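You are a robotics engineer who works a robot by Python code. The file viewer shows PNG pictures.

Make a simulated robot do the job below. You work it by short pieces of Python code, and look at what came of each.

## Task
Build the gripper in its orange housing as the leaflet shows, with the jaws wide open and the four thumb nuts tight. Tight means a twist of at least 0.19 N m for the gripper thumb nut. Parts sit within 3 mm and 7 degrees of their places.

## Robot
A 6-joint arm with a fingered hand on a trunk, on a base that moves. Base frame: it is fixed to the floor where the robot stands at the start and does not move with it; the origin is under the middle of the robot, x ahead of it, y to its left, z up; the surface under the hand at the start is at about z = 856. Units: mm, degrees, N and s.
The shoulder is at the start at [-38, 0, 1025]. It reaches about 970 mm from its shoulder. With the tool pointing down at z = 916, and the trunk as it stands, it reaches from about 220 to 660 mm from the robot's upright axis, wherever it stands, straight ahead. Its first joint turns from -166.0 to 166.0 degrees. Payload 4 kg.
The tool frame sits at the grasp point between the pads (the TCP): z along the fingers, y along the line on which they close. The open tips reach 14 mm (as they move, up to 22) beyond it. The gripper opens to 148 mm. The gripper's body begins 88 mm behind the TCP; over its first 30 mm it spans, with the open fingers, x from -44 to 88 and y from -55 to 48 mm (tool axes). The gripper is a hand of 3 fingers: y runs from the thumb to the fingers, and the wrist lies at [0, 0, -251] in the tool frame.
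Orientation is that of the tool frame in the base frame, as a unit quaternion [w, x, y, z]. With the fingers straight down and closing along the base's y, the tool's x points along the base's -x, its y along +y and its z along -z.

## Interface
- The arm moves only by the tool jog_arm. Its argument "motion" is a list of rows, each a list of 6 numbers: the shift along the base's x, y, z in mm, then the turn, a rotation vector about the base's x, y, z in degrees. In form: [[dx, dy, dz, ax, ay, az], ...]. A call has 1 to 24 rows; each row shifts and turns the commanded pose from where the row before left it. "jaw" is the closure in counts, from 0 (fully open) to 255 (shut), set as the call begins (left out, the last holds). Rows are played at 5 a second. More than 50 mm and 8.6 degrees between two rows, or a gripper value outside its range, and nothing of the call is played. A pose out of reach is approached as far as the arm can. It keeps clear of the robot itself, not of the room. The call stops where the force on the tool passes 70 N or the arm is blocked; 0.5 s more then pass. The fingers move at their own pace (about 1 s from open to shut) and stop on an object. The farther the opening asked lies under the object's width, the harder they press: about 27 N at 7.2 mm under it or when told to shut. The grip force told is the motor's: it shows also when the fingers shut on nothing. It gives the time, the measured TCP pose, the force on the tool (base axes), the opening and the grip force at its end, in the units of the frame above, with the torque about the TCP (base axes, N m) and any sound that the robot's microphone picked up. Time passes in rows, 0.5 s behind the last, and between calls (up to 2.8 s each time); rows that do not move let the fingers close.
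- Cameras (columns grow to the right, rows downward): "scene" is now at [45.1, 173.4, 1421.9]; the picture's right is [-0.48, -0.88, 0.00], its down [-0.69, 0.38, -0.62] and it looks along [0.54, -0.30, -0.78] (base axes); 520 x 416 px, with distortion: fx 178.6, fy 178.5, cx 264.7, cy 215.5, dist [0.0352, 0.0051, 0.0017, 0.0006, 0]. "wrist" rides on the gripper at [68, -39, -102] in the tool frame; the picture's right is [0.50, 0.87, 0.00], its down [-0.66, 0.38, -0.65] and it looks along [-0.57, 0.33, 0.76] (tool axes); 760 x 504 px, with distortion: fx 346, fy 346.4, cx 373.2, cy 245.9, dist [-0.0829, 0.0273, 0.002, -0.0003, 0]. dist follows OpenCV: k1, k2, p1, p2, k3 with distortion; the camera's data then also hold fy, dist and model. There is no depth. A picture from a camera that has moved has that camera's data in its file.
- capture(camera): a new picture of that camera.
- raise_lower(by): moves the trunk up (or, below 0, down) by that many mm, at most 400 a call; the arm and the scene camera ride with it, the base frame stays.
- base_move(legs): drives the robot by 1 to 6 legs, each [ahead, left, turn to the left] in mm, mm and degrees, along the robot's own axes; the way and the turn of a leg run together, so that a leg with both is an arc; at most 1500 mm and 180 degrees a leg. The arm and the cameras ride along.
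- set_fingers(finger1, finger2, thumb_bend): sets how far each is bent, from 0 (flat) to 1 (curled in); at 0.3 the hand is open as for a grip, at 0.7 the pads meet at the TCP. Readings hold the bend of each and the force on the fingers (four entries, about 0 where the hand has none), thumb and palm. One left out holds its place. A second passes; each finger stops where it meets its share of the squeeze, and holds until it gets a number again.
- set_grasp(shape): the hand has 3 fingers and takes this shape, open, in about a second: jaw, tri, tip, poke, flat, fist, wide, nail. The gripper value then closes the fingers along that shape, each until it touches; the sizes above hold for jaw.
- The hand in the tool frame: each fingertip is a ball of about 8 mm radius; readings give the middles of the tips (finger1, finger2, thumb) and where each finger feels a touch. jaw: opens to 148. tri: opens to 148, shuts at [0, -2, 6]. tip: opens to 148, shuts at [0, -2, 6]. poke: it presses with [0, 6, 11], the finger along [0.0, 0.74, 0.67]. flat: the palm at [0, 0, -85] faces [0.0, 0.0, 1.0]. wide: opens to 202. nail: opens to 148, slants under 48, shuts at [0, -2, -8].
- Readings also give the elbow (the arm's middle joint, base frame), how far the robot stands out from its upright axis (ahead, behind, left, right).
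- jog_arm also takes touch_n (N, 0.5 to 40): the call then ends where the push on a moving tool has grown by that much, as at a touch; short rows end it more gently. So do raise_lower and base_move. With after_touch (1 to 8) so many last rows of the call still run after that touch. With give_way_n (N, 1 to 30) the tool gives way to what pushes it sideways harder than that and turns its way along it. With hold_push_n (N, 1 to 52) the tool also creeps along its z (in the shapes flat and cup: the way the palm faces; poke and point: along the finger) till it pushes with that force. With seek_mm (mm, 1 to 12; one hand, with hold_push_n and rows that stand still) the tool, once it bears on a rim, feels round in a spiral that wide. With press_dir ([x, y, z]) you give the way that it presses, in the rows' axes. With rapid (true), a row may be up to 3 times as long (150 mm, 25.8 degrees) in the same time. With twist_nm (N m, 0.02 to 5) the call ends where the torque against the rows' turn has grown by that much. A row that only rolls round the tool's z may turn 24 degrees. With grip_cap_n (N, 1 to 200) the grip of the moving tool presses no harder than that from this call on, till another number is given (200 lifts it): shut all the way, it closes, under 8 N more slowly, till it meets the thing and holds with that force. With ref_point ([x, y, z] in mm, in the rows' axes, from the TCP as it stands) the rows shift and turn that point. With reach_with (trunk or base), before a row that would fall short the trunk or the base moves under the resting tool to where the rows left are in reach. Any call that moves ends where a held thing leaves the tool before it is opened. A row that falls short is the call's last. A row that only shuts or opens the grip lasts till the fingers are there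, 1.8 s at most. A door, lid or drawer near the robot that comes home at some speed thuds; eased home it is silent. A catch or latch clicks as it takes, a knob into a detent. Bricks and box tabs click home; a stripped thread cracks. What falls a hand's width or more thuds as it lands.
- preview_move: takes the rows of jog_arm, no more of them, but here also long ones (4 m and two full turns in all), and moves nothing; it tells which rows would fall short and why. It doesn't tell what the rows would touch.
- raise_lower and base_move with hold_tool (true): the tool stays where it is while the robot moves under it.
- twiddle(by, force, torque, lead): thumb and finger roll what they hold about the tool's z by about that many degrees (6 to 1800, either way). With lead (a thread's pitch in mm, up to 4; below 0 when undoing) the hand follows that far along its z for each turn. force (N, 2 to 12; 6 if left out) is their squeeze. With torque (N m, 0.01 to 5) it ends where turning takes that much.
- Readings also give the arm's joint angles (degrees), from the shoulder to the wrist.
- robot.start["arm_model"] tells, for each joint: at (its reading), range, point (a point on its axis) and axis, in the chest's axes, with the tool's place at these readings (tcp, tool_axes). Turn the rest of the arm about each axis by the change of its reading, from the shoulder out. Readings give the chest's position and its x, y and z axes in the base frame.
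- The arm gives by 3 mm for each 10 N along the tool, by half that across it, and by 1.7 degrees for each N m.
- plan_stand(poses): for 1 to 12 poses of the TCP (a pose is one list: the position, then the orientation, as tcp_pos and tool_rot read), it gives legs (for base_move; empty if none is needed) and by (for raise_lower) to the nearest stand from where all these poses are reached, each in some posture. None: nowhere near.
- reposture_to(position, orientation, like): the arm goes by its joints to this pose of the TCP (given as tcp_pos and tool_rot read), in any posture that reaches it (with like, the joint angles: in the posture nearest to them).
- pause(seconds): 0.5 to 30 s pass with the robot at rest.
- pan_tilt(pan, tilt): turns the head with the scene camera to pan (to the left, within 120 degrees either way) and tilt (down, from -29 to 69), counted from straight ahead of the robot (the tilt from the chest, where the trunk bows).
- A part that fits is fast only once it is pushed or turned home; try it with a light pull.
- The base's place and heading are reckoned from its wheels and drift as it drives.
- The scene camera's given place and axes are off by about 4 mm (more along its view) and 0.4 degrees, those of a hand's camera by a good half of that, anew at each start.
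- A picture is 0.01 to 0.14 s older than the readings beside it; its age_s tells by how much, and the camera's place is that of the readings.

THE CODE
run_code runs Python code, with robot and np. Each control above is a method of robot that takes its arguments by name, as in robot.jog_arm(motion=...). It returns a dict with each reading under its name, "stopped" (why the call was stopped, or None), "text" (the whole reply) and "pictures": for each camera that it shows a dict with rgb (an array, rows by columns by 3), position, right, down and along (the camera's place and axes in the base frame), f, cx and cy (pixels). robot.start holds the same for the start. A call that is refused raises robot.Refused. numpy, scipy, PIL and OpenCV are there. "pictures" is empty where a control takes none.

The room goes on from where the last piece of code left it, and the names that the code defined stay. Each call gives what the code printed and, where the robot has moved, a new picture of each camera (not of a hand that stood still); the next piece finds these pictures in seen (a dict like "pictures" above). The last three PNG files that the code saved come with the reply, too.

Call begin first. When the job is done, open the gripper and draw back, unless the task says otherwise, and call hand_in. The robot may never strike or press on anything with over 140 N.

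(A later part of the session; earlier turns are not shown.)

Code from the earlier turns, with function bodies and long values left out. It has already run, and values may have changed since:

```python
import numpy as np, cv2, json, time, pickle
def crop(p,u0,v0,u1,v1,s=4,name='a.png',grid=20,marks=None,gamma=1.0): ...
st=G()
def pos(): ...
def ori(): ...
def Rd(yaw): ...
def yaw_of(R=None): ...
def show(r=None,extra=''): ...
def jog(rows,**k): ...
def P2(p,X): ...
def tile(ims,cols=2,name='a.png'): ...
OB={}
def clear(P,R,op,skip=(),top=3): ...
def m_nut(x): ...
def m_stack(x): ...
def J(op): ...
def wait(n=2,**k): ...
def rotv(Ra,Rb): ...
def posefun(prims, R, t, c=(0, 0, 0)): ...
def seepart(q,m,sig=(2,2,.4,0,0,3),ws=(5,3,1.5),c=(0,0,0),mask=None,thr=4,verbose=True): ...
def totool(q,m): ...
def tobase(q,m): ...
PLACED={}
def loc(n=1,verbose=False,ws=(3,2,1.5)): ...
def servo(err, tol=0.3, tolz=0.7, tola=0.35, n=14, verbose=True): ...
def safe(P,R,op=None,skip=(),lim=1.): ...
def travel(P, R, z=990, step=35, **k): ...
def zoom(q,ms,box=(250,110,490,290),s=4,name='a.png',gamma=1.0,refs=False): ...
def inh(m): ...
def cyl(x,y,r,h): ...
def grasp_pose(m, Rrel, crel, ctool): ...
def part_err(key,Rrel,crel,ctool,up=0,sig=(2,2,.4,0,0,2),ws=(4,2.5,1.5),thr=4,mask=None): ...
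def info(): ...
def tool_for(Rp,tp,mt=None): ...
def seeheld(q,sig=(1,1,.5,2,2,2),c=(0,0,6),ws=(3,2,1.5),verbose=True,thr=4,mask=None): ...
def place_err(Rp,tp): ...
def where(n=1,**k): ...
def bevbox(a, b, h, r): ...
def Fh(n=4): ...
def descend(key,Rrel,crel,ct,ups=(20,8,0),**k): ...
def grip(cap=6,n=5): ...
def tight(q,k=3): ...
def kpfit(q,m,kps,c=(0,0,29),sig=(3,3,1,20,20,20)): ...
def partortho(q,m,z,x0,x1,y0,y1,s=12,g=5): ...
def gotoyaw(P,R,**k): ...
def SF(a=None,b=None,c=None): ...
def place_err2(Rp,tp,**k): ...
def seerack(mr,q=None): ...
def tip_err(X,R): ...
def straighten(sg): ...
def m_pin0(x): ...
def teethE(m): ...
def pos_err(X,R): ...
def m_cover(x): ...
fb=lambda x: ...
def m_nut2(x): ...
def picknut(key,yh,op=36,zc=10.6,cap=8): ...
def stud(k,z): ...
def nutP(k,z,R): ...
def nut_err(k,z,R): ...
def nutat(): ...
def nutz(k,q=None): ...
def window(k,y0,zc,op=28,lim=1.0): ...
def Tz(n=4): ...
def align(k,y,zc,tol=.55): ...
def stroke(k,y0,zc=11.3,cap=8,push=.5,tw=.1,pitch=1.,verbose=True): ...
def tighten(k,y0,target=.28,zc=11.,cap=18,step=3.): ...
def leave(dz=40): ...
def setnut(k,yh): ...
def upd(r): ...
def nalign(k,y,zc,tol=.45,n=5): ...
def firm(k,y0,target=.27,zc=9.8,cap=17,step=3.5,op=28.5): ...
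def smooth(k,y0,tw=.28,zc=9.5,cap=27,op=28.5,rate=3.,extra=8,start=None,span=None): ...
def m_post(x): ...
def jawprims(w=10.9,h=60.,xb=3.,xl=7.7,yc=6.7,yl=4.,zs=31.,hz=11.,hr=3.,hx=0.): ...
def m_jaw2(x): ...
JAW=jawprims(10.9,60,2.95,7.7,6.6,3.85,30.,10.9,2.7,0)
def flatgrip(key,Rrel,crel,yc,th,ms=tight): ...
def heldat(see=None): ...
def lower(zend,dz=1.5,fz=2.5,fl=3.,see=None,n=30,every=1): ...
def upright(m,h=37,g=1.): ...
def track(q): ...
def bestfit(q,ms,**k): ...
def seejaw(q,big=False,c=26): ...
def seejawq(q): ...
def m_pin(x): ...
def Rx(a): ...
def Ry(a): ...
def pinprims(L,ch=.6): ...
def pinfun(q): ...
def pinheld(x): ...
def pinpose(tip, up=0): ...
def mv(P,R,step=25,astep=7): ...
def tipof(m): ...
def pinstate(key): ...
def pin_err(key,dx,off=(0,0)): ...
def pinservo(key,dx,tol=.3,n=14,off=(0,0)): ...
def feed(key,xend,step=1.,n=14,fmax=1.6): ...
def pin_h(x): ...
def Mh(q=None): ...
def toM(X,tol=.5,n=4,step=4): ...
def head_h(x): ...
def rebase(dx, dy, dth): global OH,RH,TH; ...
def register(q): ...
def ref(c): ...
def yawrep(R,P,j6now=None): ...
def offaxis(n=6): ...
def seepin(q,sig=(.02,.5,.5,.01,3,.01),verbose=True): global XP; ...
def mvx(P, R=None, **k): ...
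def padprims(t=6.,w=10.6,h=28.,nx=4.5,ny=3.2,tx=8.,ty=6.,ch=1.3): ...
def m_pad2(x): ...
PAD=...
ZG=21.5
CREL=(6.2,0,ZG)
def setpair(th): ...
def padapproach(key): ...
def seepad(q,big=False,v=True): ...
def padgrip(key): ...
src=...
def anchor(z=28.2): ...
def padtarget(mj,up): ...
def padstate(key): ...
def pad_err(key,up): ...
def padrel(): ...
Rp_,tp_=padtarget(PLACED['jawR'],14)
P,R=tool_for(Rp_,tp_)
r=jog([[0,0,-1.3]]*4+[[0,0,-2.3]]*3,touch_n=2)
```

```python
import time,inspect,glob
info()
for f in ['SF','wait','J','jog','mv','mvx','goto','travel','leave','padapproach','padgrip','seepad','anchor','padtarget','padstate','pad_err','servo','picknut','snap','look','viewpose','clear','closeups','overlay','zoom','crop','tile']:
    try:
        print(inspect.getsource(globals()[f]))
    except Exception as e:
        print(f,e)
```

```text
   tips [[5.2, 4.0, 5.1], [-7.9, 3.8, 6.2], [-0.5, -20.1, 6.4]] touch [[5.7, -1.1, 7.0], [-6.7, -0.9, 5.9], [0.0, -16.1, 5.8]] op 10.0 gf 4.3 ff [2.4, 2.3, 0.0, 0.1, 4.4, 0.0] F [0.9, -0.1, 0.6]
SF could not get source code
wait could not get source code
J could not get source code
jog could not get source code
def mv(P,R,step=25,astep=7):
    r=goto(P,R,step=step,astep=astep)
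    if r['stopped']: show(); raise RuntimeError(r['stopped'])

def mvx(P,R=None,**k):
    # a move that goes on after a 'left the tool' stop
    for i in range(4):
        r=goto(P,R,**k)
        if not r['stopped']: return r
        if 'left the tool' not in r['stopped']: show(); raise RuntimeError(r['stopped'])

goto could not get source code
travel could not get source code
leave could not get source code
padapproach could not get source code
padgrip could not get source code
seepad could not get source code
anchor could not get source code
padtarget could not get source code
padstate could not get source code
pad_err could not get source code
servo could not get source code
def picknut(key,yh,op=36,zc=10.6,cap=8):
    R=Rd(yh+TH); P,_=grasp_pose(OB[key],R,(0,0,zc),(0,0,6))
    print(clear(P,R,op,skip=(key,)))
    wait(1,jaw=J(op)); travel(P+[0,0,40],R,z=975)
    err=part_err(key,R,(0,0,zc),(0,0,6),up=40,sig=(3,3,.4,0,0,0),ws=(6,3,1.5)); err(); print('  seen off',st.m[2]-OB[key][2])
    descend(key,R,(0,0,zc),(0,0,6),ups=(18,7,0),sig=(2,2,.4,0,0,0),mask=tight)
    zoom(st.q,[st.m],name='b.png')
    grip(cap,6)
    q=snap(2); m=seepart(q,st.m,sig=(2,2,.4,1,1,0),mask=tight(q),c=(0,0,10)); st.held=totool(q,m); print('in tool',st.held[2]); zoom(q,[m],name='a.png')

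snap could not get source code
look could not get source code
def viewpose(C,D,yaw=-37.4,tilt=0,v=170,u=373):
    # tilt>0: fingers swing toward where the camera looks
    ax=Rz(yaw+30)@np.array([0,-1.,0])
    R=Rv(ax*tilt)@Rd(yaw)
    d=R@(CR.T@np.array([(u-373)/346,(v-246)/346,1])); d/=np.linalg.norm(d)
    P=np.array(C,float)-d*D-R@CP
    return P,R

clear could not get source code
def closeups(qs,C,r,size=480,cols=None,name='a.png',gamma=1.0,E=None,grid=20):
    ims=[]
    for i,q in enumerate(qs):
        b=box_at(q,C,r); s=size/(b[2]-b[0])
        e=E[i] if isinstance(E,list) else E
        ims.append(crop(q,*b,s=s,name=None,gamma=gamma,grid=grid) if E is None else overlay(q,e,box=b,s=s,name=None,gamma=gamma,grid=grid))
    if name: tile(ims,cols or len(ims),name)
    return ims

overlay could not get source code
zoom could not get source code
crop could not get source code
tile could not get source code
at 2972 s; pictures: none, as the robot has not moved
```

```python
import os,re
fs=sorted(glob.glob('lib*.py'),key=lambda s:int(re.findall(r'\d+',s)[0]) if re.findall(r'\d+',s) else 0)
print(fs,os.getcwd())
import ast
SRC={}
for f in fs:
    t=open(f).read()
    try:
        for n in ast.parse(t).body:
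            if isinstance(n,ast.FunctionDef): SRC[n.name]=ast.get_source_segment(t,n)
    except Exception as e: print(f,e)
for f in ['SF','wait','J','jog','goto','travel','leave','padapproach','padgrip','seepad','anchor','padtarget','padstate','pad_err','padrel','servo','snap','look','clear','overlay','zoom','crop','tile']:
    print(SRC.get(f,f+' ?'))
```

```text
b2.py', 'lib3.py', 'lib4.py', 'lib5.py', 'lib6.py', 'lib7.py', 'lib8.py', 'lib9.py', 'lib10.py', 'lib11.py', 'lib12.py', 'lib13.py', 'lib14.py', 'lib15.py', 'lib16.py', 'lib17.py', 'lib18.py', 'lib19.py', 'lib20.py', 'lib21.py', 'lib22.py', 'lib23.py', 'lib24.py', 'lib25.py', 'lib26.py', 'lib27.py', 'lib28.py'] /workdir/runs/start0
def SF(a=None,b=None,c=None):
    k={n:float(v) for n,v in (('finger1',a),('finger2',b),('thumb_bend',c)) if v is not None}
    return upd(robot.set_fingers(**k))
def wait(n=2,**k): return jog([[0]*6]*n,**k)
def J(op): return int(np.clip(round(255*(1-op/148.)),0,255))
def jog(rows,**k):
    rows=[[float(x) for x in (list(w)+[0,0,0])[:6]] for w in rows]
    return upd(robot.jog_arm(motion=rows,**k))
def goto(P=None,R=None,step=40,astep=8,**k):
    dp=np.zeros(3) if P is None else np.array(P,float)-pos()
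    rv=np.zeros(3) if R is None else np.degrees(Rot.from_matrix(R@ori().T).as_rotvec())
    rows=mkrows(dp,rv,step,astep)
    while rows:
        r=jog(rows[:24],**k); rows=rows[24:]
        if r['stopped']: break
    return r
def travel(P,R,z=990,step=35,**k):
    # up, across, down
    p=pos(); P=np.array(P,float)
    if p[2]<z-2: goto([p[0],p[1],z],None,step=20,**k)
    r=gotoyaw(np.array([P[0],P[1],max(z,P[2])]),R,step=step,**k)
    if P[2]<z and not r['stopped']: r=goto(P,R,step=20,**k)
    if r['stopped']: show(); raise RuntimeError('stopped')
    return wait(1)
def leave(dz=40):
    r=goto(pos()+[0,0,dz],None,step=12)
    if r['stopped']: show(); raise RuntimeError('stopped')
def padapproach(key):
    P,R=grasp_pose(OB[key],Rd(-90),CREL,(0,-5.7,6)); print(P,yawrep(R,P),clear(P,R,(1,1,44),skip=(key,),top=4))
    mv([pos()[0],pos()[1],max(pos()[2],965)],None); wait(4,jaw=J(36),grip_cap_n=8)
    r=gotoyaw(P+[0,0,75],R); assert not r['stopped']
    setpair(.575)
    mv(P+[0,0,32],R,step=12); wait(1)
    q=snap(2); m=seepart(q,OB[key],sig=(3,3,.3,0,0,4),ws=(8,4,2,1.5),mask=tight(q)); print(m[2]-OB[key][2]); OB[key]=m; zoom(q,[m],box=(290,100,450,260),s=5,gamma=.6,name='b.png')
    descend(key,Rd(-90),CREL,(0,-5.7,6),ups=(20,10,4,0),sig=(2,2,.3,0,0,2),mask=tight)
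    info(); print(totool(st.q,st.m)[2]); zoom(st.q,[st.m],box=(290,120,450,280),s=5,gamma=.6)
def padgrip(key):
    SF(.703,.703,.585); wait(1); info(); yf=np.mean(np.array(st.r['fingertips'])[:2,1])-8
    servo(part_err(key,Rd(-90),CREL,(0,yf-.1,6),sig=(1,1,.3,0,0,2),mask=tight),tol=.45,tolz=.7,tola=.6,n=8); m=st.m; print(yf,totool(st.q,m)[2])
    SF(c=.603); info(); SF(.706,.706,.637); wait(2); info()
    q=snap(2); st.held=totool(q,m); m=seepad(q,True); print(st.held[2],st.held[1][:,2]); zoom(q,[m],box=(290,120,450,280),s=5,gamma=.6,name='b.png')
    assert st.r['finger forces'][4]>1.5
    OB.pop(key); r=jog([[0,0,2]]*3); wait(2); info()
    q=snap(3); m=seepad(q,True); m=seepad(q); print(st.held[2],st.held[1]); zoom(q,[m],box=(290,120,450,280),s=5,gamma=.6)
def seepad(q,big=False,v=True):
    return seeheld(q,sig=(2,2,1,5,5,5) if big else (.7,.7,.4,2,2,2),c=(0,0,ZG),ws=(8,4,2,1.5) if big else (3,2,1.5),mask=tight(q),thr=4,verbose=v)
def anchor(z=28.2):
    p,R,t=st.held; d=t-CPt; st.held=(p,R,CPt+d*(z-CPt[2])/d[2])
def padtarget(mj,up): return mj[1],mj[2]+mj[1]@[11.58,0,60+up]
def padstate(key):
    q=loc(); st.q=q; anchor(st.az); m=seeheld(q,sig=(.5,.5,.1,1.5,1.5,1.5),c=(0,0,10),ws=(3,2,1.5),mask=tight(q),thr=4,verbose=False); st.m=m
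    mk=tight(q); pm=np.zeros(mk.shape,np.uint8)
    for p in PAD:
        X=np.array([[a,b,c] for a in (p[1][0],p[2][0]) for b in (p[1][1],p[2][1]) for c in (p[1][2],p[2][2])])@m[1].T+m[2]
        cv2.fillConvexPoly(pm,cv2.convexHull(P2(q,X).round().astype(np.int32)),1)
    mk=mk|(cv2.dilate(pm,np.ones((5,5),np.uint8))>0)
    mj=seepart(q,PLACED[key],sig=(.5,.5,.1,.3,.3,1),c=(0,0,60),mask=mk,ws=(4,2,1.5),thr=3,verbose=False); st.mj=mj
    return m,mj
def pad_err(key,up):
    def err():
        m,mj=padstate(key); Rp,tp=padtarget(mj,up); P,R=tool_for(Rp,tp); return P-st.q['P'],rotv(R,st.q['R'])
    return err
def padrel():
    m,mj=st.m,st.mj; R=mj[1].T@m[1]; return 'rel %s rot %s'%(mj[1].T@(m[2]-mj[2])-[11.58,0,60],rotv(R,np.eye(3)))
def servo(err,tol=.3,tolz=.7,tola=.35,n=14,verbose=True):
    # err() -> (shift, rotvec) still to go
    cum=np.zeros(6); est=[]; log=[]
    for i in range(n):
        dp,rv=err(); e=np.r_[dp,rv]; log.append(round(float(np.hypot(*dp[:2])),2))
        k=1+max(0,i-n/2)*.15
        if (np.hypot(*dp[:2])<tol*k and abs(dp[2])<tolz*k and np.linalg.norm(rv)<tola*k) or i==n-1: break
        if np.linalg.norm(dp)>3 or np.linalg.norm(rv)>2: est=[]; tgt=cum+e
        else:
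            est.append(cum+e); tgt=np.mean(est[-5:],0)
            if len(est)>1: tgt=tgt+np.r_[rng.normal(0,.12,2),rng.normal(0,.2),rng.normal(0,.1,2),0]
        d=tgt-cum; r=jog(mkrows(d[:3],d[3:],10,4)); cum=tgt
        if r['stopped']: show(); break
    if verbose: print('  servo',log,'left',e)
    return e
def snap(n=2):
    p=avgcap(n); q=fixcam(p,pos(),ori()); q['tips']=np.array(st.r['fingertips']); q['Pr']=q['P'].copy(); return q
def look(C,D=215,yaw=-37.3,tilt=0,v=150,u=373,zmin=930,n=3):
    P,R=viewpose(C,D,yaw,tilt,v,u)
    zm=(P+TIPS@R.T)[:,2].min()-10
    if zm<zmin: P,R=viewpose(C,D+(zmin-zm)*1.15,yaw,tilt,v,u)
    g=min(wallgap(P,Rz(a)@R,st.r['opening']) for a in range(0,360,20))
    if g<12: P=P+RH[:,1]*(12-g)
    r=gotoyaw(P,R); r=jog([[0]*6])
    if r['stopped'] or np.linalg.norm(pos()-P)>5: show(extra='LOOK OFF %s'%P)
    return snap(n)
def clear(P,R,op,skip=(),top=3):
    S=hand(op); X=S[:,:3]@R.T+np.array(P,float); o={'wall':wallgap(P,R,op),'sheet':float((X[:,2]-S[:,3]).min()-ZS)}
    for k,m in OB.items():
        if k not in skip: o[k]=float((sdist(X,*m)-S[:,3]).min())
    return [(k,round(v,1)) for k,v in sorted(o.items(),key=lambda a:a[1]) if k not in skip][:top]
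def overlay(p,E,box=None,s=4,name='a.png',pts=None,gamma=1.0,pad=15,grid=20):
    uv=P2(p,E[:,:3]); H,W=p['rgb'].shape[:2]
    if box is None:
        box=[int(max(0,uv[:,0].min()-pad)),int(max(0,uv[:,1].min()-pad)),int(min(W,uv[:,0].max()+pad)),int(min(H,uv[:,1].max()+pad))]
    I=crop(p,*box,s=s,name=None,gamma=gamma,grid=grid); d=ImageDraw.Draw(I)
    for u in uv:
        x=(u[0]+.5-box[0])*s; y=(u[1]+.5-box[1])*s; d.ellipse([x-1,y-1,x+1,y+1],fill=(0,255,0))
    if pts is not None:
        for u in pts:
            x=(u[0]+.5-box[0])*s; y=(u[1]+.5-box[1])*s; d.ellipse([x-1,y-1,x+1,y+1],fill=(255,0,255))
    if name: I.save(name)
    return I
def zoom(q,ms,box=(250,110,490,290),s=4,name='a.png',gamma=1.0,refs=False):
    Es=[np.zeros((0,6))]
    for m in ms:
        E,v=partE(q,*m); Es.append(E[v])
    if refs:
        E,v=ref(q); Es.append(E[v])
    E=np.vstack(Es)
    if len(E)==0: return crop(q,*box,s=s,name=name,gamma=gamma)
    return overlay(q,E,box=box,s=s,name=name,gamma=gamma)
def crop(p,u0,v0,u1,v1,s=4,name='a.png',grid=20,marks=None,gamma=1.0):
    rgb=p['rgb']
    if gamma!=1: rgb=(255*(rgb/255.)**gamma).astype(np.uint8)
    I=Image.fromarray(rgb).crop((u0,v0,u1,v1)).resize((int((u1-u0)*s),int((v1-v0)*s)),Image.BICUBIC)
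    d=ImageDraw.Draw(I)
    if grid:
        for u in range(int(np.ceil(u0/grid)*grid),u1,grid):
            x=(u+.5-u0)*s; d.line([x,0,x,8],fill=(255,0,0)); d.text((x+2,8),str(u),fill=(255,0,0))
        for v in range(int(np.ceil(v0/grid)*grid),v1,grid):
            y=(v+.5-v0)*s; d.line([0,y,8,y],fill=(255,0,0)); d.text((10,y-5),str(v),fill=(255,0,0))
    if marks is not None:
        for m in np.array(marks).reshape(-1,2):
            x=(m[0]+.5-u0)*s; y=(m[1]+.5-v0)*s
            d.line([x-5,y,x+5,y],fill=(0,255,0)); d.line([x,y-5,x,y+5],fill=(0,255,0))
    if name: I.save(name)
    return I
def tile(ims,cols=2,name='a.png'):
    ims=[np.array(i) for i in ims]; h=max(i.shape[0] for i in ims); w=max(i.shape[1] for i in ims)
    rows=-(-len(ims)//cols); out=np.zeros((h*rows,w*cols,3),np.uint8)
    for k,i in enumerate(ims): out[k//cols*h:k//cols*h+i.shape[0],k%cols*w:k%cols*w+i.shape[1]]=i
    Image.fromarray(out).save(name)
at 2972 s; pictures: none, as the robot has not moved
```

```python
q0=snap(2)
SF(.68,.68,.57); info(); wait(2); info()
q1=snap(2)
tile([crop(q0,270,100,480,300,s=3.5,name=None,gamma=.6),crop(q1,270,100,480,300,s=3.5,name=None,gamma=.6)],2,'a.png')
```

```text
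tips [[10.4, 5.4, 6.2], [-10.5, 4.8, 6.6], [-0.2, -33.5, 6.3]] touch None op 25.8 gf 0.1 ff [0.0, 0.0, 0.0, 0.1, 0.1, 0.0] F [0.19, -0.21, 0.07]
   tips [[10.4, 5.4, 6.2], [-9.8, 6.9, 5.7], [-0.2, -33.5, 6.3]] touch None op 25.6 gf 0.1 ff [0.0, 0.0, 0.0, 0.0, 0.1, 0.0] F [0.15, -0.2, 0.3]
at 2974 s; pictures: scene, wrist, a.png
```

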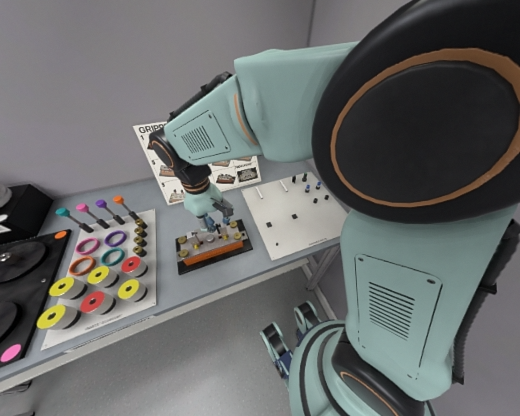

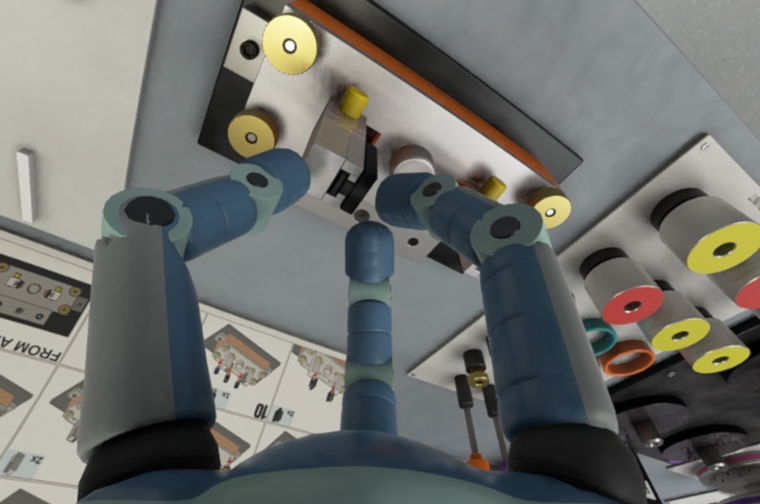

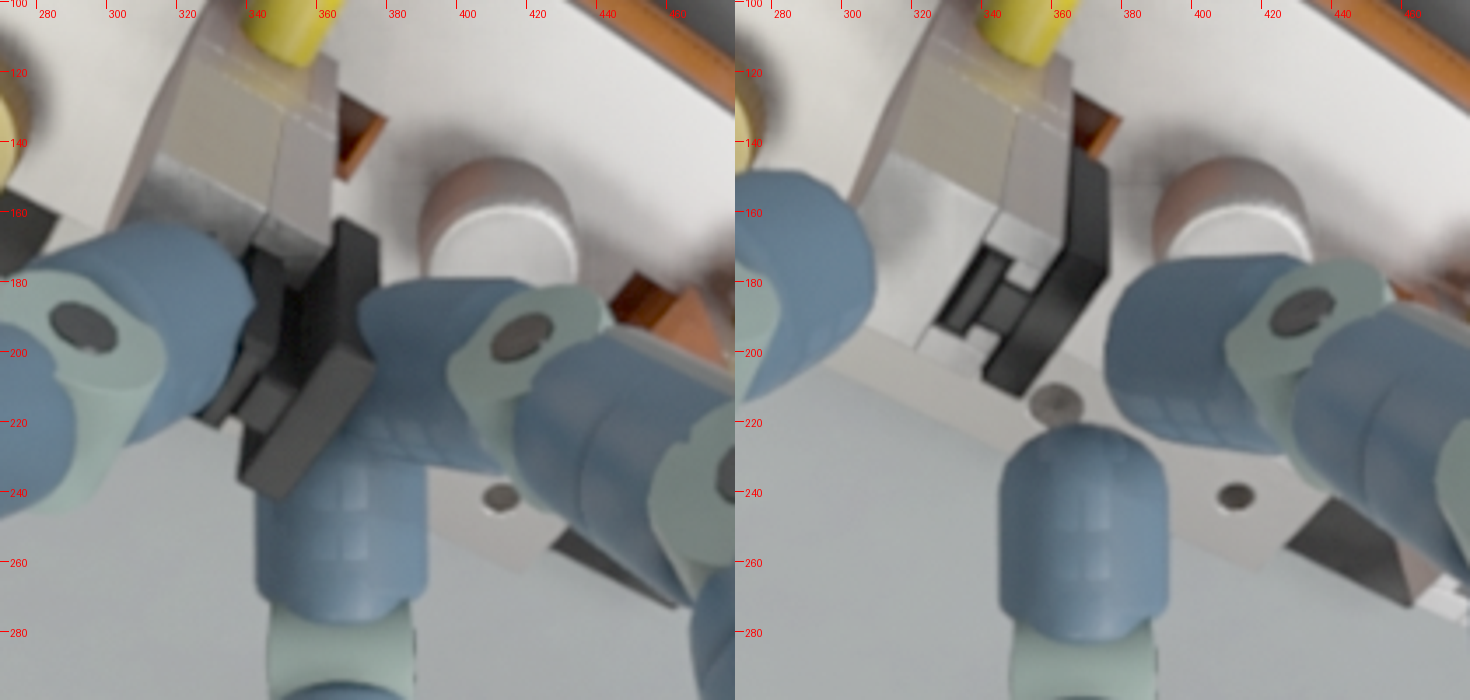

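```python
st.held=None
print(PAD, JAW)
mj=PLACED['jawR']
Rp,tp=padtarget(mj,-30)
q=loc(); 
mj2=seepart(q,mj,sig=(.5,.5,.1,.3,.3,1),c=(0,0,60),mask=tight(q),ws=(4,2,1.5),thr=3)
m=seepart(q,(PAD,Rp,tp),sig=(.3,.3,2,.5,.5,1),c=(0,0,30),mask=tight(q),ws=(4,2,1.5),thr=4)
print(mj2[1].T@(m[2]-mj2[2]))
zoom(q,[m,mj2],box=(290,100,450,260),s=5,gamma=.6)
PLACED['padR']=m; OB['padR']=m
print(list(OB.keys()))
leave(32)
```

```text
[('b', [0, -10.8, 0], [6.2, 10.8, 28.5], (2, 6, 6)), ('b', [-4.37, -3.33, 0], [0, 3.33, 28.5], (2, 0, 0)), ('b', [-8.15, -6.27, 0.9], [-4.37, 6.27, 27.5], (1, 4, 6))] [('b', [-10.9, -10.9, 0], [10.9, 10.9, 60], (0, 0, 10)), ('e', array([[ -9.4, -10.9,   0. ,   1. ,   0. ,   0. ],
       [ -4.7, -10.9,   0. ,   1. ,   0. ,   0. ],
       [  0. , -10.9,   0. ,   1. ,   0. ,   0. ],
       [  4.7, -10.9,   0. ,   1. ,   0. ,   0. ],
       [  9.4, -10.9,   0. ,   1. ,   0. ,   0. ],
       [ -9.4,  10.9,   0. ,   1. ,   0. ,   0. ],
       [ -4.7,  10.9,   0. ,   1. ,   0. ,   0. ],
       [  0. ,  10.9,   0. ,   1. ,   0. ,   0. ],
       [  4.7,  10.9,   0. ,   1. ,   0. ,   0. ],
       [  9.4,  10.9,   0. ,   1. ,   0. ,   0. ],
       [-10.9,  -9.4,   0. ,   0. ,   1. ,   0. ],
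       [-10.9,  -4.7,   0. ,   0. ,   1. ,   0. ],
       [-10.9,   0. ,   0. ,   0. ,   1. ,   0. ],
       [-10.9,   4.7,   0. ,   0. ,   1. ,   0. ],
       [-10.9,   9.4,   0. ,   0. ,   1. ,   0. ],
       [ 10.9,  -9.4,   0. ,   0. ,   1. ,   0. ],
       [ 10.9,  -4.7,   0. ,   0. ,   1. ,   0. ],
       [ 10.9,   0. ,   0. ,   0. ,   1. ,   0. ],
       [ 10.9,   4.7,   0. ,   0. ,   1. ,   0. ],
       [ 10.9,   9.4,   0. ,   0. ,   1. ,   0. ]])), ('e', array([[-10.9 ,  -9.4 ,  60.  ,   0.  ,   1.  ,   0.  ],
       [-10.9 ,  -5.64,  60.  ,   0.  ,   1.  ,   0.  ],
       [-10.9 ,  -1.88,  60.  ,   0.  ,   1.  ,   0.  ],
       [-10.9 ,   1.88,  60.  ,   0.  ,   1.  ,   0.  ],
       [-10.9 ,   5.64,  60.  ,   0.  ,   1.  ,   0.  ],
       [-10.9 ,   9.4 ,  60.  ,   0.  ,   1.  ,   0.  ],
       [ -9.4 , -10.9 ,  60.  ,   1.  ,   0.  ,   0.  ],
       [ -5.64, -10.9 ,  60.  ,   1.  ,   0.  ,   0.  ],
       [ -1.88, -10.9 ,  60.  ,   1.  ,   0.  ,   0.  ],
       [  1.88, -10.9 ,  60.  ,   1.  ,   0.  ,   0.  ],
       [  5.64, -10.9 ,  60.  ,   1.  ,   0.  ,   0.  ],
       [  9.4 , -10.9 ,  60.  ,   1.  ,   0.  ,   0.  ],
       [ -9.4 ,  10.9 ,  60.  ,   1.  ,   0.  ,   0.  ],
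       [ -5.64,  10.9 ,  60.  ,   1.  ,   0.  ,   0.  ],
       [ -1.88,  10.9 ,  60.  ,   1.  ,   0.  ,   0.  ],
       [  1.88,  10.9 ,  60.  ,   1.  ,   0.  ,   0.  ],
       [  5.64,  10.9 ,  60.  ,   1.  ,   0.  ,   0.  ],
       [  9.4 ,  10.9 ,  60.  ,   1.  ,   0.  ,   0.  ],
       [  2.95,  -5.6 ,  60.  ,   0.  ,   1.  ,   0.  ],
       [  2.95,  -1.87,  60.  ,   0.  ,   1.  ,   0.  ],
       [  2.95,   1.87,  60.  ,   0.  ,   1.  ,   0.  ],
       [  2.95,   5.6 ,  60.  ,   0.  ,   1.  ,   0.  ],
       [ 10.9 ,   4.85,  60.  ,   0.  ,   1.  ,   0.  ],
       [ 10.9 ,   7.38,  60.  ,   0.  ,   1.  ,   0.  ],
       [ 10.9 ,   9.9 ,  60.  ,   0.  ,   1.  ,   0.  ],
       [  4.15,   6.6 ,  60.  ,   1.  ,   0.  ,   0.  ],
       [  6.5 ,   6.6 ,  60.  ,   1.  ,   0.  ,   0.  ],
       [  8.66,   3.85,  60.  ,   1.  ,   0.  ,   0.  ],
       [  9.94,   3.85,  60.  ,   1.  ,   0.  ,   0.  ],
       [  7.7 ,   4.67,  60.  ,   0.  ,   1.  ,   0.  ],
       [ 10.9 ,   3.85,  31.5 ,   0.  ,   0.  ,   1.  ],
       [ 10.9 ,   3.85,  38.25,   0.  ,   0.  ,   1.  ],
       [ 10.9 ,   3.85,  45.  ,   0.  ,   0.  ,   1.  ],
       [ 10.9 ,   3.85,  51.75,   0.  ,   0.  ,   1.  ],
       [ 10.9 ,   3.85,  58.5 ,   0.  ,   0.  ,   1.  ],
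       [  2.7 ,  10.9 ,  10.9 ,   0.  ,   0.  ,   1.  ],
       [  2.18,  10.9 ,  12.49,  -0.59,   0.  ,   0.81],
       [  0.83,  10.9 ,  13.47,  -0.95,   0.  ,   0.31],
       [ -0.83,  10.9 ,  13.47,  -0.95,  -0.  ,  -0.31],
       [ -2.18,  10.9 ,  12.49,  -0.59,  -0.  ,  -0.81],
       [ -2.7 ,  10.9 ,  10.9 ,  -0.  ,  -0.  ,  -1.  ],
       [ -2.18,  10.9 ,   9.31,   0.59,   0.  ,  -0.81],
       [ -0.83,  10.9 ,   8.33,   0.95,   0.  ,  -0.31],
       [  0.83,  10.9 ,   8.33,   0.95,   0.  ,   0.31],
       [  2.18,  10.9 ,   9.31,   0.59,   0.  ,   0.81],
       [ 10.9 ,  -4.85,  60.  ,   0.  ,  -1.  ,   0.  ],
       [ 10.9 ,  -7.38,  60.  ,   0.  ,  -1.  ,   0.  ],
       [ 10.9 ,  -9.9 ,  60.  ,   0.  ,  -1.  ,   0.  ],
       [  4.15,  -6.6 ,  60.  ,   1.  ,   0.  ,   0.  ],
       [  6.5 ,  -6.6 ,  60.  ,   1.  ,   0.  ,   0.  ],
       [  8.66,  -3.85,  60.  ,   1.  ,   0.  ,   0.  ],
       [  9.94,  -3.85,  60.  ,   1.  ,   0.  ,   0.  ],
       [  7.7 ,  -4.67,  60.  ,   0.  ,  -1.  ,   0.  ],
       [ 10.9 ,  -3.85,  31.5 ,   0.  ,   0.  ,   1.  ],
       [ 10.9 ,  -3.85,  38.25,   0.  ,   0.  ,   1.  ],
       [ 10.9 ,  -3.85,  45.  ,   0.  ,   0.  ,   1.  ],
       [ 10.9 ,  -3.85,  51.75,   0.  ,   0.  ,   1.  ],
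       [ 10.9 ,  -3.85,  58.5 ,   0.  ,   0.  ,   1.  ],
       [  2.7 , -10.9 ,  10.9 ,   0.  ,   0.  ,   1.  ],
       [  2.18, -10.9 ,  12.49,  -0.59,   0.  ,   0.81],
       [  0.83, -10.9 ,  13.47,  -0.95,   0.  ,   0.31],
       [ -0.83, -10.9 ,  13.47,  -0.95,  -0.  ,  -0.31],
       [ -2.18, -10.9 ,  12.49,  -0.59,  -0.  ,  -0.81],
       [ -2.7 , -10.9 ,  10.9 ,  -0.  ,  -0.  ,  -1.  ],
       [ -2.18, -10.9 ,   9.31,   0.59,   0.  ,  -0.81],
       [ -0.83, -10.9 ,   8.33,   0.95,   0.  ,  -0.31],
       [  0.83, -10.9 ,   8.33,   0.95,   0.  ,   0.31],
       [  2.18, -10.9 ,   9.31,   0.59,   0.  ,   0.81]]))]
  fit  [-0.11  0.08  0.01 -0.07  0.01 -0.12] +- [0.08 0.05 0.1  0.08 0.15 0.22] n=67 in=61 med=0.21
  fit  [-0.03 -0.23  1.22  0.05 -0.11  1.03] +- [0.23 0.08 0.42 0.28 0.37 0.35] n=45 in=32 med=0.28
[11.35 -0.14 31.22]
['padA', 'bar1', 'bar2', 'fit1', 'fit2', 'sens', 'housing', 'studs', 'rackR', 'rackL', 'bushH', 'cover', 'nNR', 'nFL', 'nFR', 'nNL', 'jawL', 'leaflet', 'jawR', 'hold1', 'pinL', 'hold2', 'pinR', 'padR']
at 2975 s; pictures: scene, wrist, a.png
```

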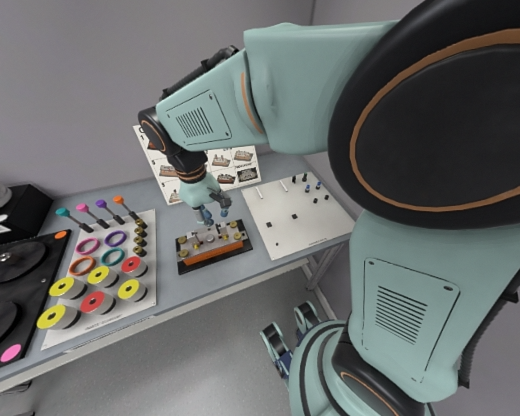

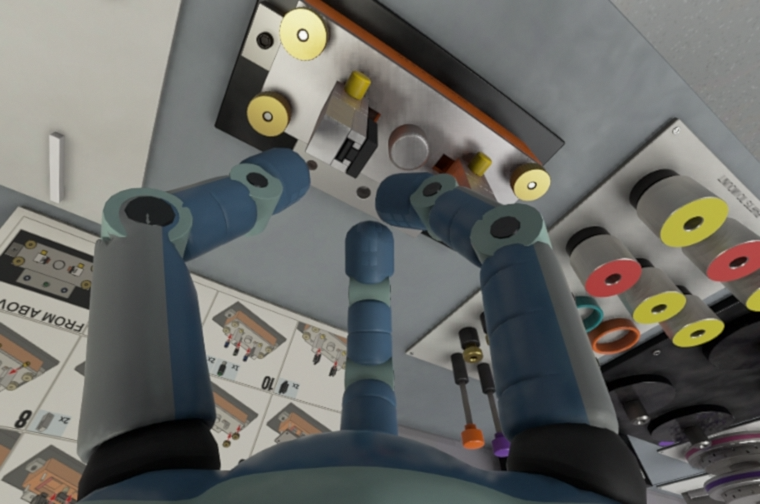

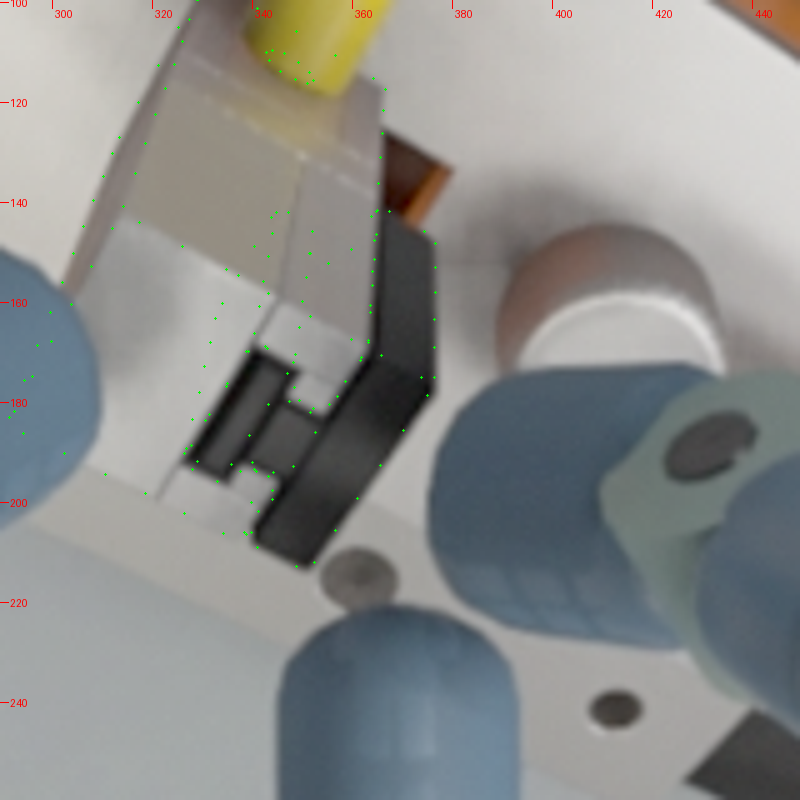

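```python
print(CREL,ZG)
m=OB['padA']; print(m[2],yaw_of(m[1]) if False else np.degrees(np.arctan2(m[1][1,0],m[1][0,0])))
P,R=grasp_pose(OB['padA'],Rd(-90),CREL,(0,-5.7,6)); print(P,yawrep(R,P),clear(P,R,(1,1,44),skip=('padA',),top=5))
print(clear(P+[0,0,75],R,36,skip=('padA',),top=5))
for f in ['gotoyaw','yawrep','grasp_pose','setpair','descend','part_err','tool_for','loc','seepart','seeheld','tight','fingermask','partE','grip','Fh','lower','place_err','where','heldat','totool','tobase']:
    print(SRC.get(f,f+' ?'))
print(pos(),yaw_of(ori()),st.r.get('joints',None) or [k for k in st.r])
```

```text
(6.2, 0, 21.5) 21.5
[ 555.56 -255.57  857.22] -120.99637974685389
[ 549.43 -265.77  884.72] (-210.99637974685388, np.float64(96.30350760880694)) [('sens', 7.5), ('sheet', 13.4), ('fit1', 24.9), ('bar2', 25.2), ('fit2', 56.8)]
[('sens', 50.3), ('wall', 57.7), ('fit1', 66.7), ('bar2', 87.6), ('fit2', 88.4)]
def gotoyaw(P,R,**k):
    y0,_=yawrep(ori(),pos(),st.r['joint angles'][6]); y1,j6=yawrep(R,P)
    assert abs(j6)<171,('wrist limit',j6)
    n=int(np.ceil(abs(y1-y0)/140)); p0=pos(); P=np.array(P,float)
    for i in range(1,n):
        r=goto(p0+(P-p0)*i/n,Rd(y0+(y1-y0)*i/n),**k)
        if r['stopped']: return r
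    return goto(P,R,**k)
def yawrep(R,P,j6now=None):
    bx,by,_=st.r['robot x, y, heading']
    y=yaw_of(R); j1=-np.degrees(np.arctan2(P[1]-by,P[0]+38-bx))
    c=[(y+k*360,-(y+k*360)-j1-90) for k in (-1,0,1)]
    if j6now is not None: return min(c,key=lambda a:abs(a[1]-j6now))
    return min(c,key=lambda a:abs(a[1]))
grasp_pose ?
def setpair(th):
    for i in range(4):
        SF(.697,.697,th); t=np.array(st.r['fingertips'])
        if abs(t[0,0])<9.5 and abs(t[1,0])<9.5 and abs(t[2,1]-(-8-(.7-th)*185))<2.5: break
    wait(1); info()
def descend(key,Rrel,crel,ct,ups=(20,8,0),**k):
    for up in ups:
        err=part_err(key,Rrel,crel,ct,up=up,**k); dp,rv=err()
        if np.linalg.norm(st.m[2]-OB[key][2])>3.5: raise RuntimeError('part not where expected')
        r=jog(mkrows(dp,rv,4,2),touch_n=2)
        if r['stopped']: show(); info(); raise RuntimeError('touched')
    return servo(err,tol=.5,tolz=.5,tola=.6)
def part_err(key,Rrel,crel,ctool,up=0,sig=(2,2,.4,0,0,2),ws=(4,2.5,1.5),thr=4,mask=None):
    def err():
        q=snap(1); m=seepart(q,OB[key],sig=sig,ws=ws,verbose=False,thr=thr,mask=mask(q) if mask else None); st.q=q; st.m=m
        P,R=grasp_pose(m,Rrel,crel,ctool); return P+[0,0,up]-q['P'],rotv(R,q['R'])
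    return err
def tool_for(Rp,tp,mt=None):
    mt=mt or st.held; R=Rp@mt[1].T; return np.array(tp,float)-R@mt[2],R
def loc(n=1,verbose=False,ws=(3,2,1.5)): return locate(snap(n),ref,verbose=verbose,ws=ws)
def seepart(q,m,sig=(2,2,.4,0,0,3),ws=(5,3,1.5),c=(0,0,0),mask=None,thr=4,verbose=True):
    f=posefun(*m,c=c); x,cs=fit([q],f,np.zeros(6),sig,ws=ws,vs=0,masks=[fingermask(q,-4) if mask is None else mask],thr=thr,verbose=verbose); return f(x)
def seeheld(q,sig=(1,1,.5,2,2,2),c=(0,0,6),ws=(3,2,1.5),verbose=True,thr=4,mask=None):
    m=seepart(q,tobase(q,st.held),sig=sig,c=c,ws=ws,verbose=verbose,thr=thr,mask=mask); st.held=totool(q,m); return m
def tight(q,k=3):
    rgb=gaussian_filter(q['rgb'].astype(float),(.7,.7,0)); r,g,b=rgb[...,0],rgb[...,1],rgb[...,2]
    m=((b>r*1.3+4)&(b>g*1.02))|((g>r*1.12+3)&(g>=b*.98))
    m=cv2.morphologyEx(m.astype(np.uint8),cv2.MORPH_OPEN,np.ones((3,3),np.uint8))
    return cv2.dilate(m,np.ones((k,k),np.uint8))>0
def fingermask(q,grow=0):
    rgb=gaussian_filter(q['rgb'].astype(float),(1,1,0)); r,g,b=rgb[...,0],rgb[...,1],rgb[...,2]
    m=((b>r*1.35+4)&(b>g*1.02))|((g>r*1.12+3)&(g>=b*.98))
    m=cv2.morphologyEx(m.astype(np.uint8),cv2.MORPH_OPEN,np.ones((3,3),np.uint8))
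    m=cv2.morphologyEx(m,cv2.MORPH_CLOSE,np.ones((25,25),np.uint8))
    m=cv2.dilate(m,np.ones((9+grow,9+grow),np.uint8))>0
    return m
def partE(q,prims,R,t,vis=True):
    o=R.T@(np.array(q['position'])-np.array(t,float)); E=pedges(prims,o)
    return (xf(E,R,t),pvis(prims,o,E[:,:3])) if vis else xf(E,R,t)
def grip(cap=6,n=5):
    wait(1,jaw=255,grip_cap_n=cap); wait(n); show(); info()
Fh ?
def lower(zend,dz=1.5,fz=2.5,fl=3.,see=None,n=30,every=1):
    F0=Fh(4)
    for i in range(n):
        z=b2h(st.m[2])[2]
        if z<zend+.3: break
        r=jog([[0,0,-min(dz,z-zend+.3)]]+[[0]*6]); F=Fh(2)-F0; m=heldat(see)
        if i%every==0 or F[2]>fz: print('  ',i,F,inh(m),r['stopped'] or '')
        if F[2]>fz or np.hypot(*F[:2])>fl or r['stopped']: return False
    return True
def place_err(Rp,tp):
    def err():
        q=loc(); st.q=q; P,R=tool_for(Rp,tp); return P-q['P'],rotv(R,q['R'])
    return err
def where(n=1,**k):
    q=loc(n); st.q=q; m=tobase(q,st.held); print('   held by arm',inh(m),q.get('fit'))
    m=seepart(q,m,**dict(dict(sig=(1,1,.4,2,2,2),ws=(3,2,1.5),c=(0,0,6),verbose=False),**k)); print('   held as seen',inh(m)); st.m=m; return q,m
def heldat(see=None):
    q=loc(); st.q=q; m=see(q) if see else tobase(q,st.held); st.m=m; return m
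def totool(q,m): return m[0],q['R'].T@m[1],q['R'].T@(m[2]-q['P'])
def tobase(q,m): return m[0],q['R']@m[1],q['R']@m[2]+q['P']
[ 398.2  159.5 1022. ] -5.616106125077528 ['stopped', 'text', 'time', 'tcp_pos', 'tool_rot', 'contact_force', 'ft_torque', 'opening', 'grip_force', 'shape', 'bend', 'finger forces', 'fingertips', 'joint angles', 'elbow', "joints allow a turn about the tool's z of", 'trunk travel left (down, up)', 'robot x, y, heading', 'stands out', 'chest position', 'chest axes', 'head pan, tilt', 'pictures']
at 2975 s; pictures: none, as the robot has not moved
```

```python
wait(4,jaw=J(70),grip_cap_n=8); wait(4,jaw=J(36))
r=gotoyaw(np.array([P[0],P[1]+20,1020]),R); show()
mv(P+[0,0,85],R,step=15); wait(1)
q=snap(3); QA=[q]
zoom(q,[OB[k] for k in ('padA','sens','fit1','fit2')],box=(130,0,630,330),s=2.5,gamma=.8)
```

```text
t=2984 P [553.7, -246.8, 1020.0] yaw 149.0 z [0.005, 0.003, -1.0] F [-0.1, 0.3, 0.5] T [0.0, 0.0, 0.01] op 36.8 gf 0.0 ff [0.0, 0.0, 0.0, 0.0, 0.0, 0.0]
at 2986 s; pictures: scene, wrist, a.png
```

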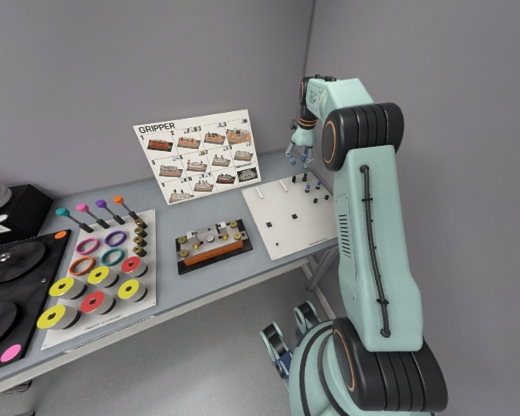

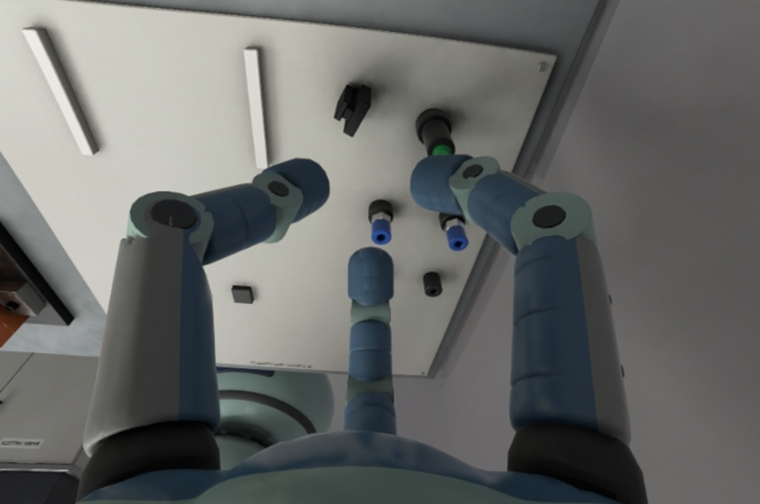

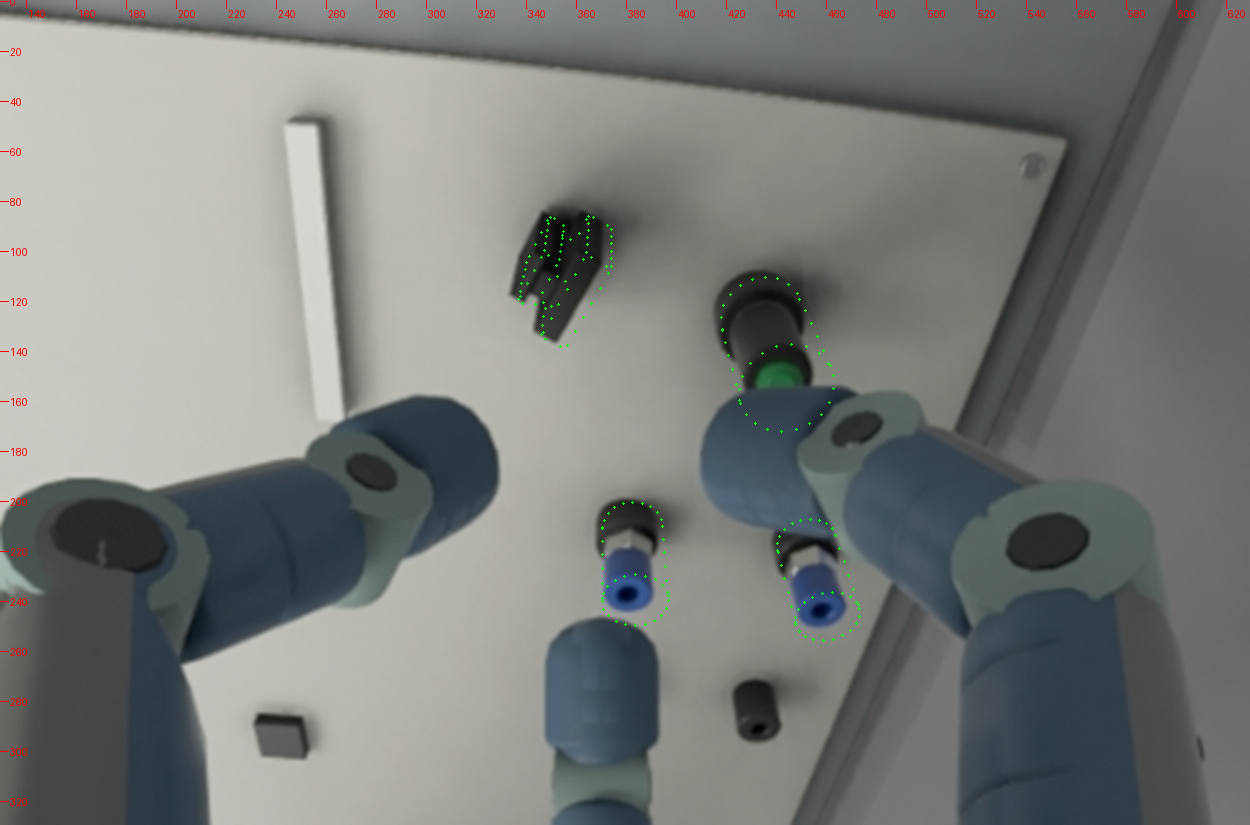

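```python
OB['padA']=seepart(q,OB['padA'],sig=(3,3,.3,0,0,4),ws=(8,4,2,1.5),mask=tight(q))
padapproach('padA')
```

```text
fit  [1.46 1.86 0.02 0.   0.   0.67] +- [0.13 0.05 0.29 0.   0.   0.37] n=49 in=38 med=0.15
[ 551.01 -263.98  884.74] (-210.32733394139638, np.float64(95.83755598097815)) [('sens', 10.1), ('sheet', 13.4), ('bar2', 23.5), ('fit1', 26.1)]
   tips [[7.8, 4.8, 6.1], [-7.7, 4.7, 6.0], [-0.8, -32.2, 5.7]] touch None op 22.6 gf 0.1 ff [0.0, 0.0, 0.0, 0.0, 0.0, 0.1] F [-0.03, -0.12, -0.42]
  fit  [ 0.16 -1.48 -0.03  0.    0.   -0.1 ] +- [0.14 0.04 0.25 0.   0.   0.32] n=47 in=41 med=0.14
[ 0.16 -1.48 -0.03]
  servo [0.33, 0.83, 0.65, 0.73, 0.62, 0.67, 0.68, 0.76, 0.98, 1.23, 1.1, 0.69] left [ 0.05  0.69 -0.15 -0.12 -0.14  0.14]
   tips [[7.8, 4.8, 6.1], [-7.7, 4.7, 6.0], [-0.8, -32.2, 5.7]] touch None op 22.6 gf 0.1 ff [0.1, 0.1, 0.0, 0.0, 0.0, 0.1] F [0.6, 0.2, -0.4]
[ -0.25 -12.5   27.66]
at 3001 s; pictures: scene, wrist, b.png, a.png
```

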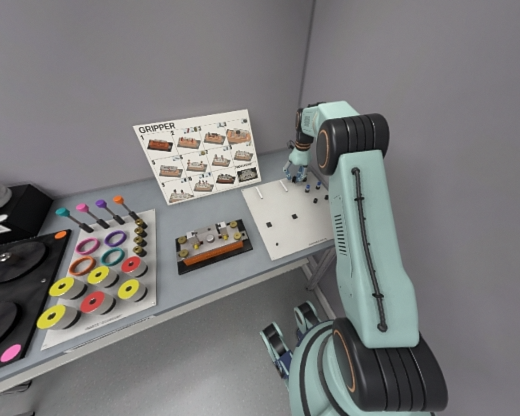

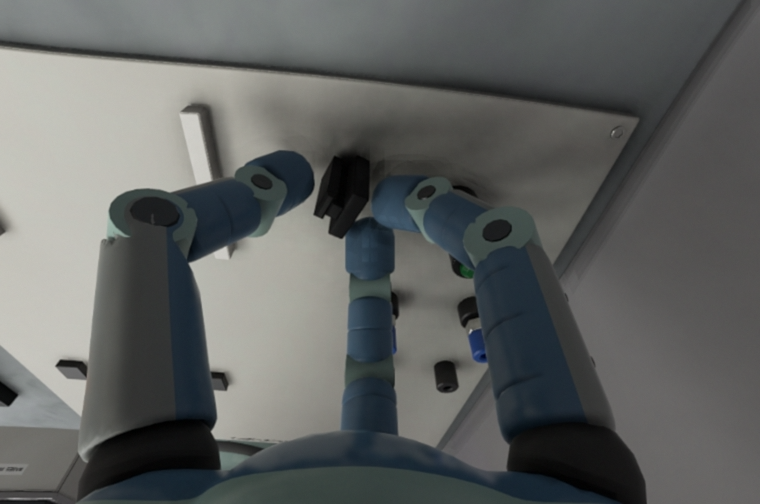

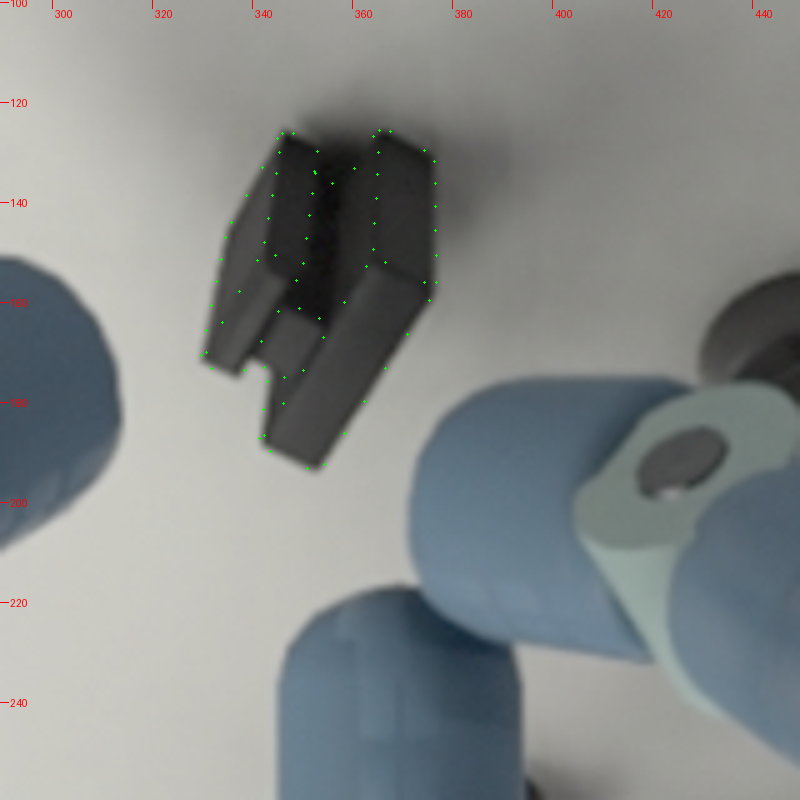

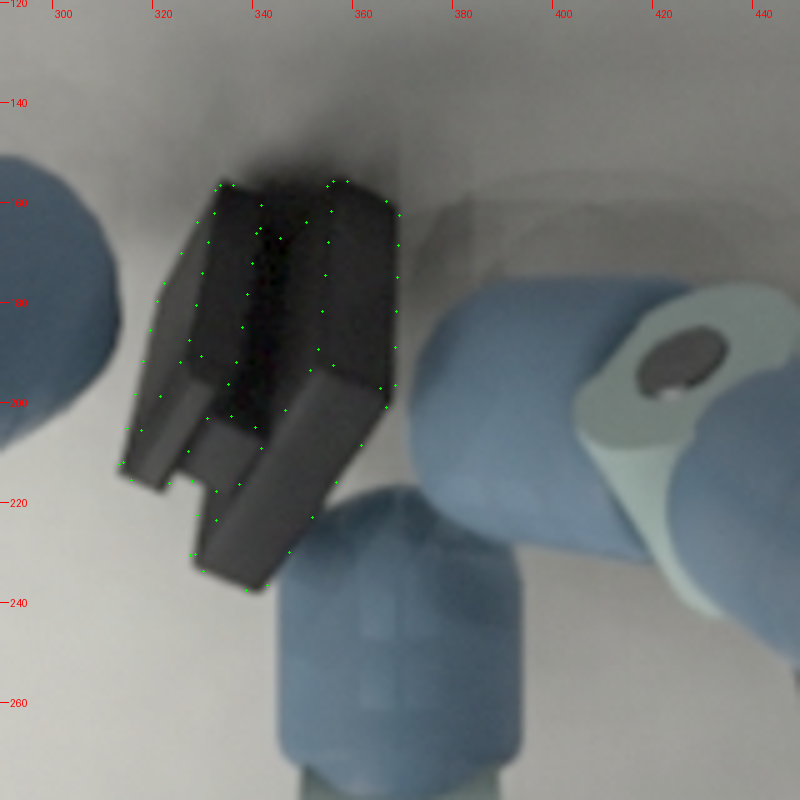

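```python
OB['padA']=st.m
padgrip('padA')
```

```text
tips [[7.3, 4.1, 6.5], [-7.8, 3.7, 5.6], [-0.3, -29.3, 6.3]] touch None op 19.9 gf 0.1 ff [0.0, 0.1, 0.1, 0.0, 0.0, 0.1] F [0.01, 0.06, -0.2]
  servo [2.2, 0.57, 0.6, 0.23] left [ 0.21 -0.09  0.34 -0.1  -0.12  0.15]
-4.1 [  0.27 -10.41  27.17]
   tips [[7.3, 4.1, 6.5], [-7.8, 3.7, 5.6], [0.6, -26.1, 6.5]] touch None op 16.4 gf 0.1 ff [0.1, 0.0, 0.1, 0.1, 0.1, 0.1] F [-0.03, 0.09, 0.06]
   tips [[7.3, 4.3, 5.4], [-7.3, 5.4, 6.2], [1.0, -20.5, 6.3]] touch [[6.0, 0.0, 5.9], [-5.3, -0.2, 6.5], [-0.3, -16.1, 6.3]] op 12.3 gf 8.2 ff [4.4, 4.2, 0.1, 0.1, 7.1, 0.1] F [-0.08, 0.03, -0.33]
  fit  [-1.61 -2.15 -0.08 -0.47 -2.06  1.52] +- [0.44 0.09 0.68 0.3  0.5  0.39] n=27 in=19 med=0.12
[ 0.68 -8.03 27.23] [-0.04  0.01 -1.  ]
   tips [[7.3, 4.3, 5.4], [-7.3, 5.4, 6.2], [1.0, -20.5, 6.3]] touch [[6.4, -0.1, 5.7], [-5.5, 0.7, 6.1], [0.3, -15.8, 6.4]] op 12.3 gf 8.1 ff [4.3, 4.2, 0.0, 0.0, 7.1, 0.1] F [-0.38, 0.18, -0.1]
  fit  [-0.25  0.04 -0.4  -0.18 -0.19 -0.05] +- [0.42 0.08 0.64 0.27 0.43 0.41] n=32 in=26 med=0.20
  fit  [-0.04  0.   -0.06 -0.01 -0.03 -0.02] +- [0.23 0.07 0.34 0.26 0.35 0.4 ] n=32 in=26 med=0.20
[ 0.52 -7.9  27.69] [[ 0.03  1.   -0.04]
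 [ 1.   -0.03  0.01]
 [ 0.01 -0.04 -1.  ]]
at 3007 s; pictures: scene, wrist, b.png, a.png
```

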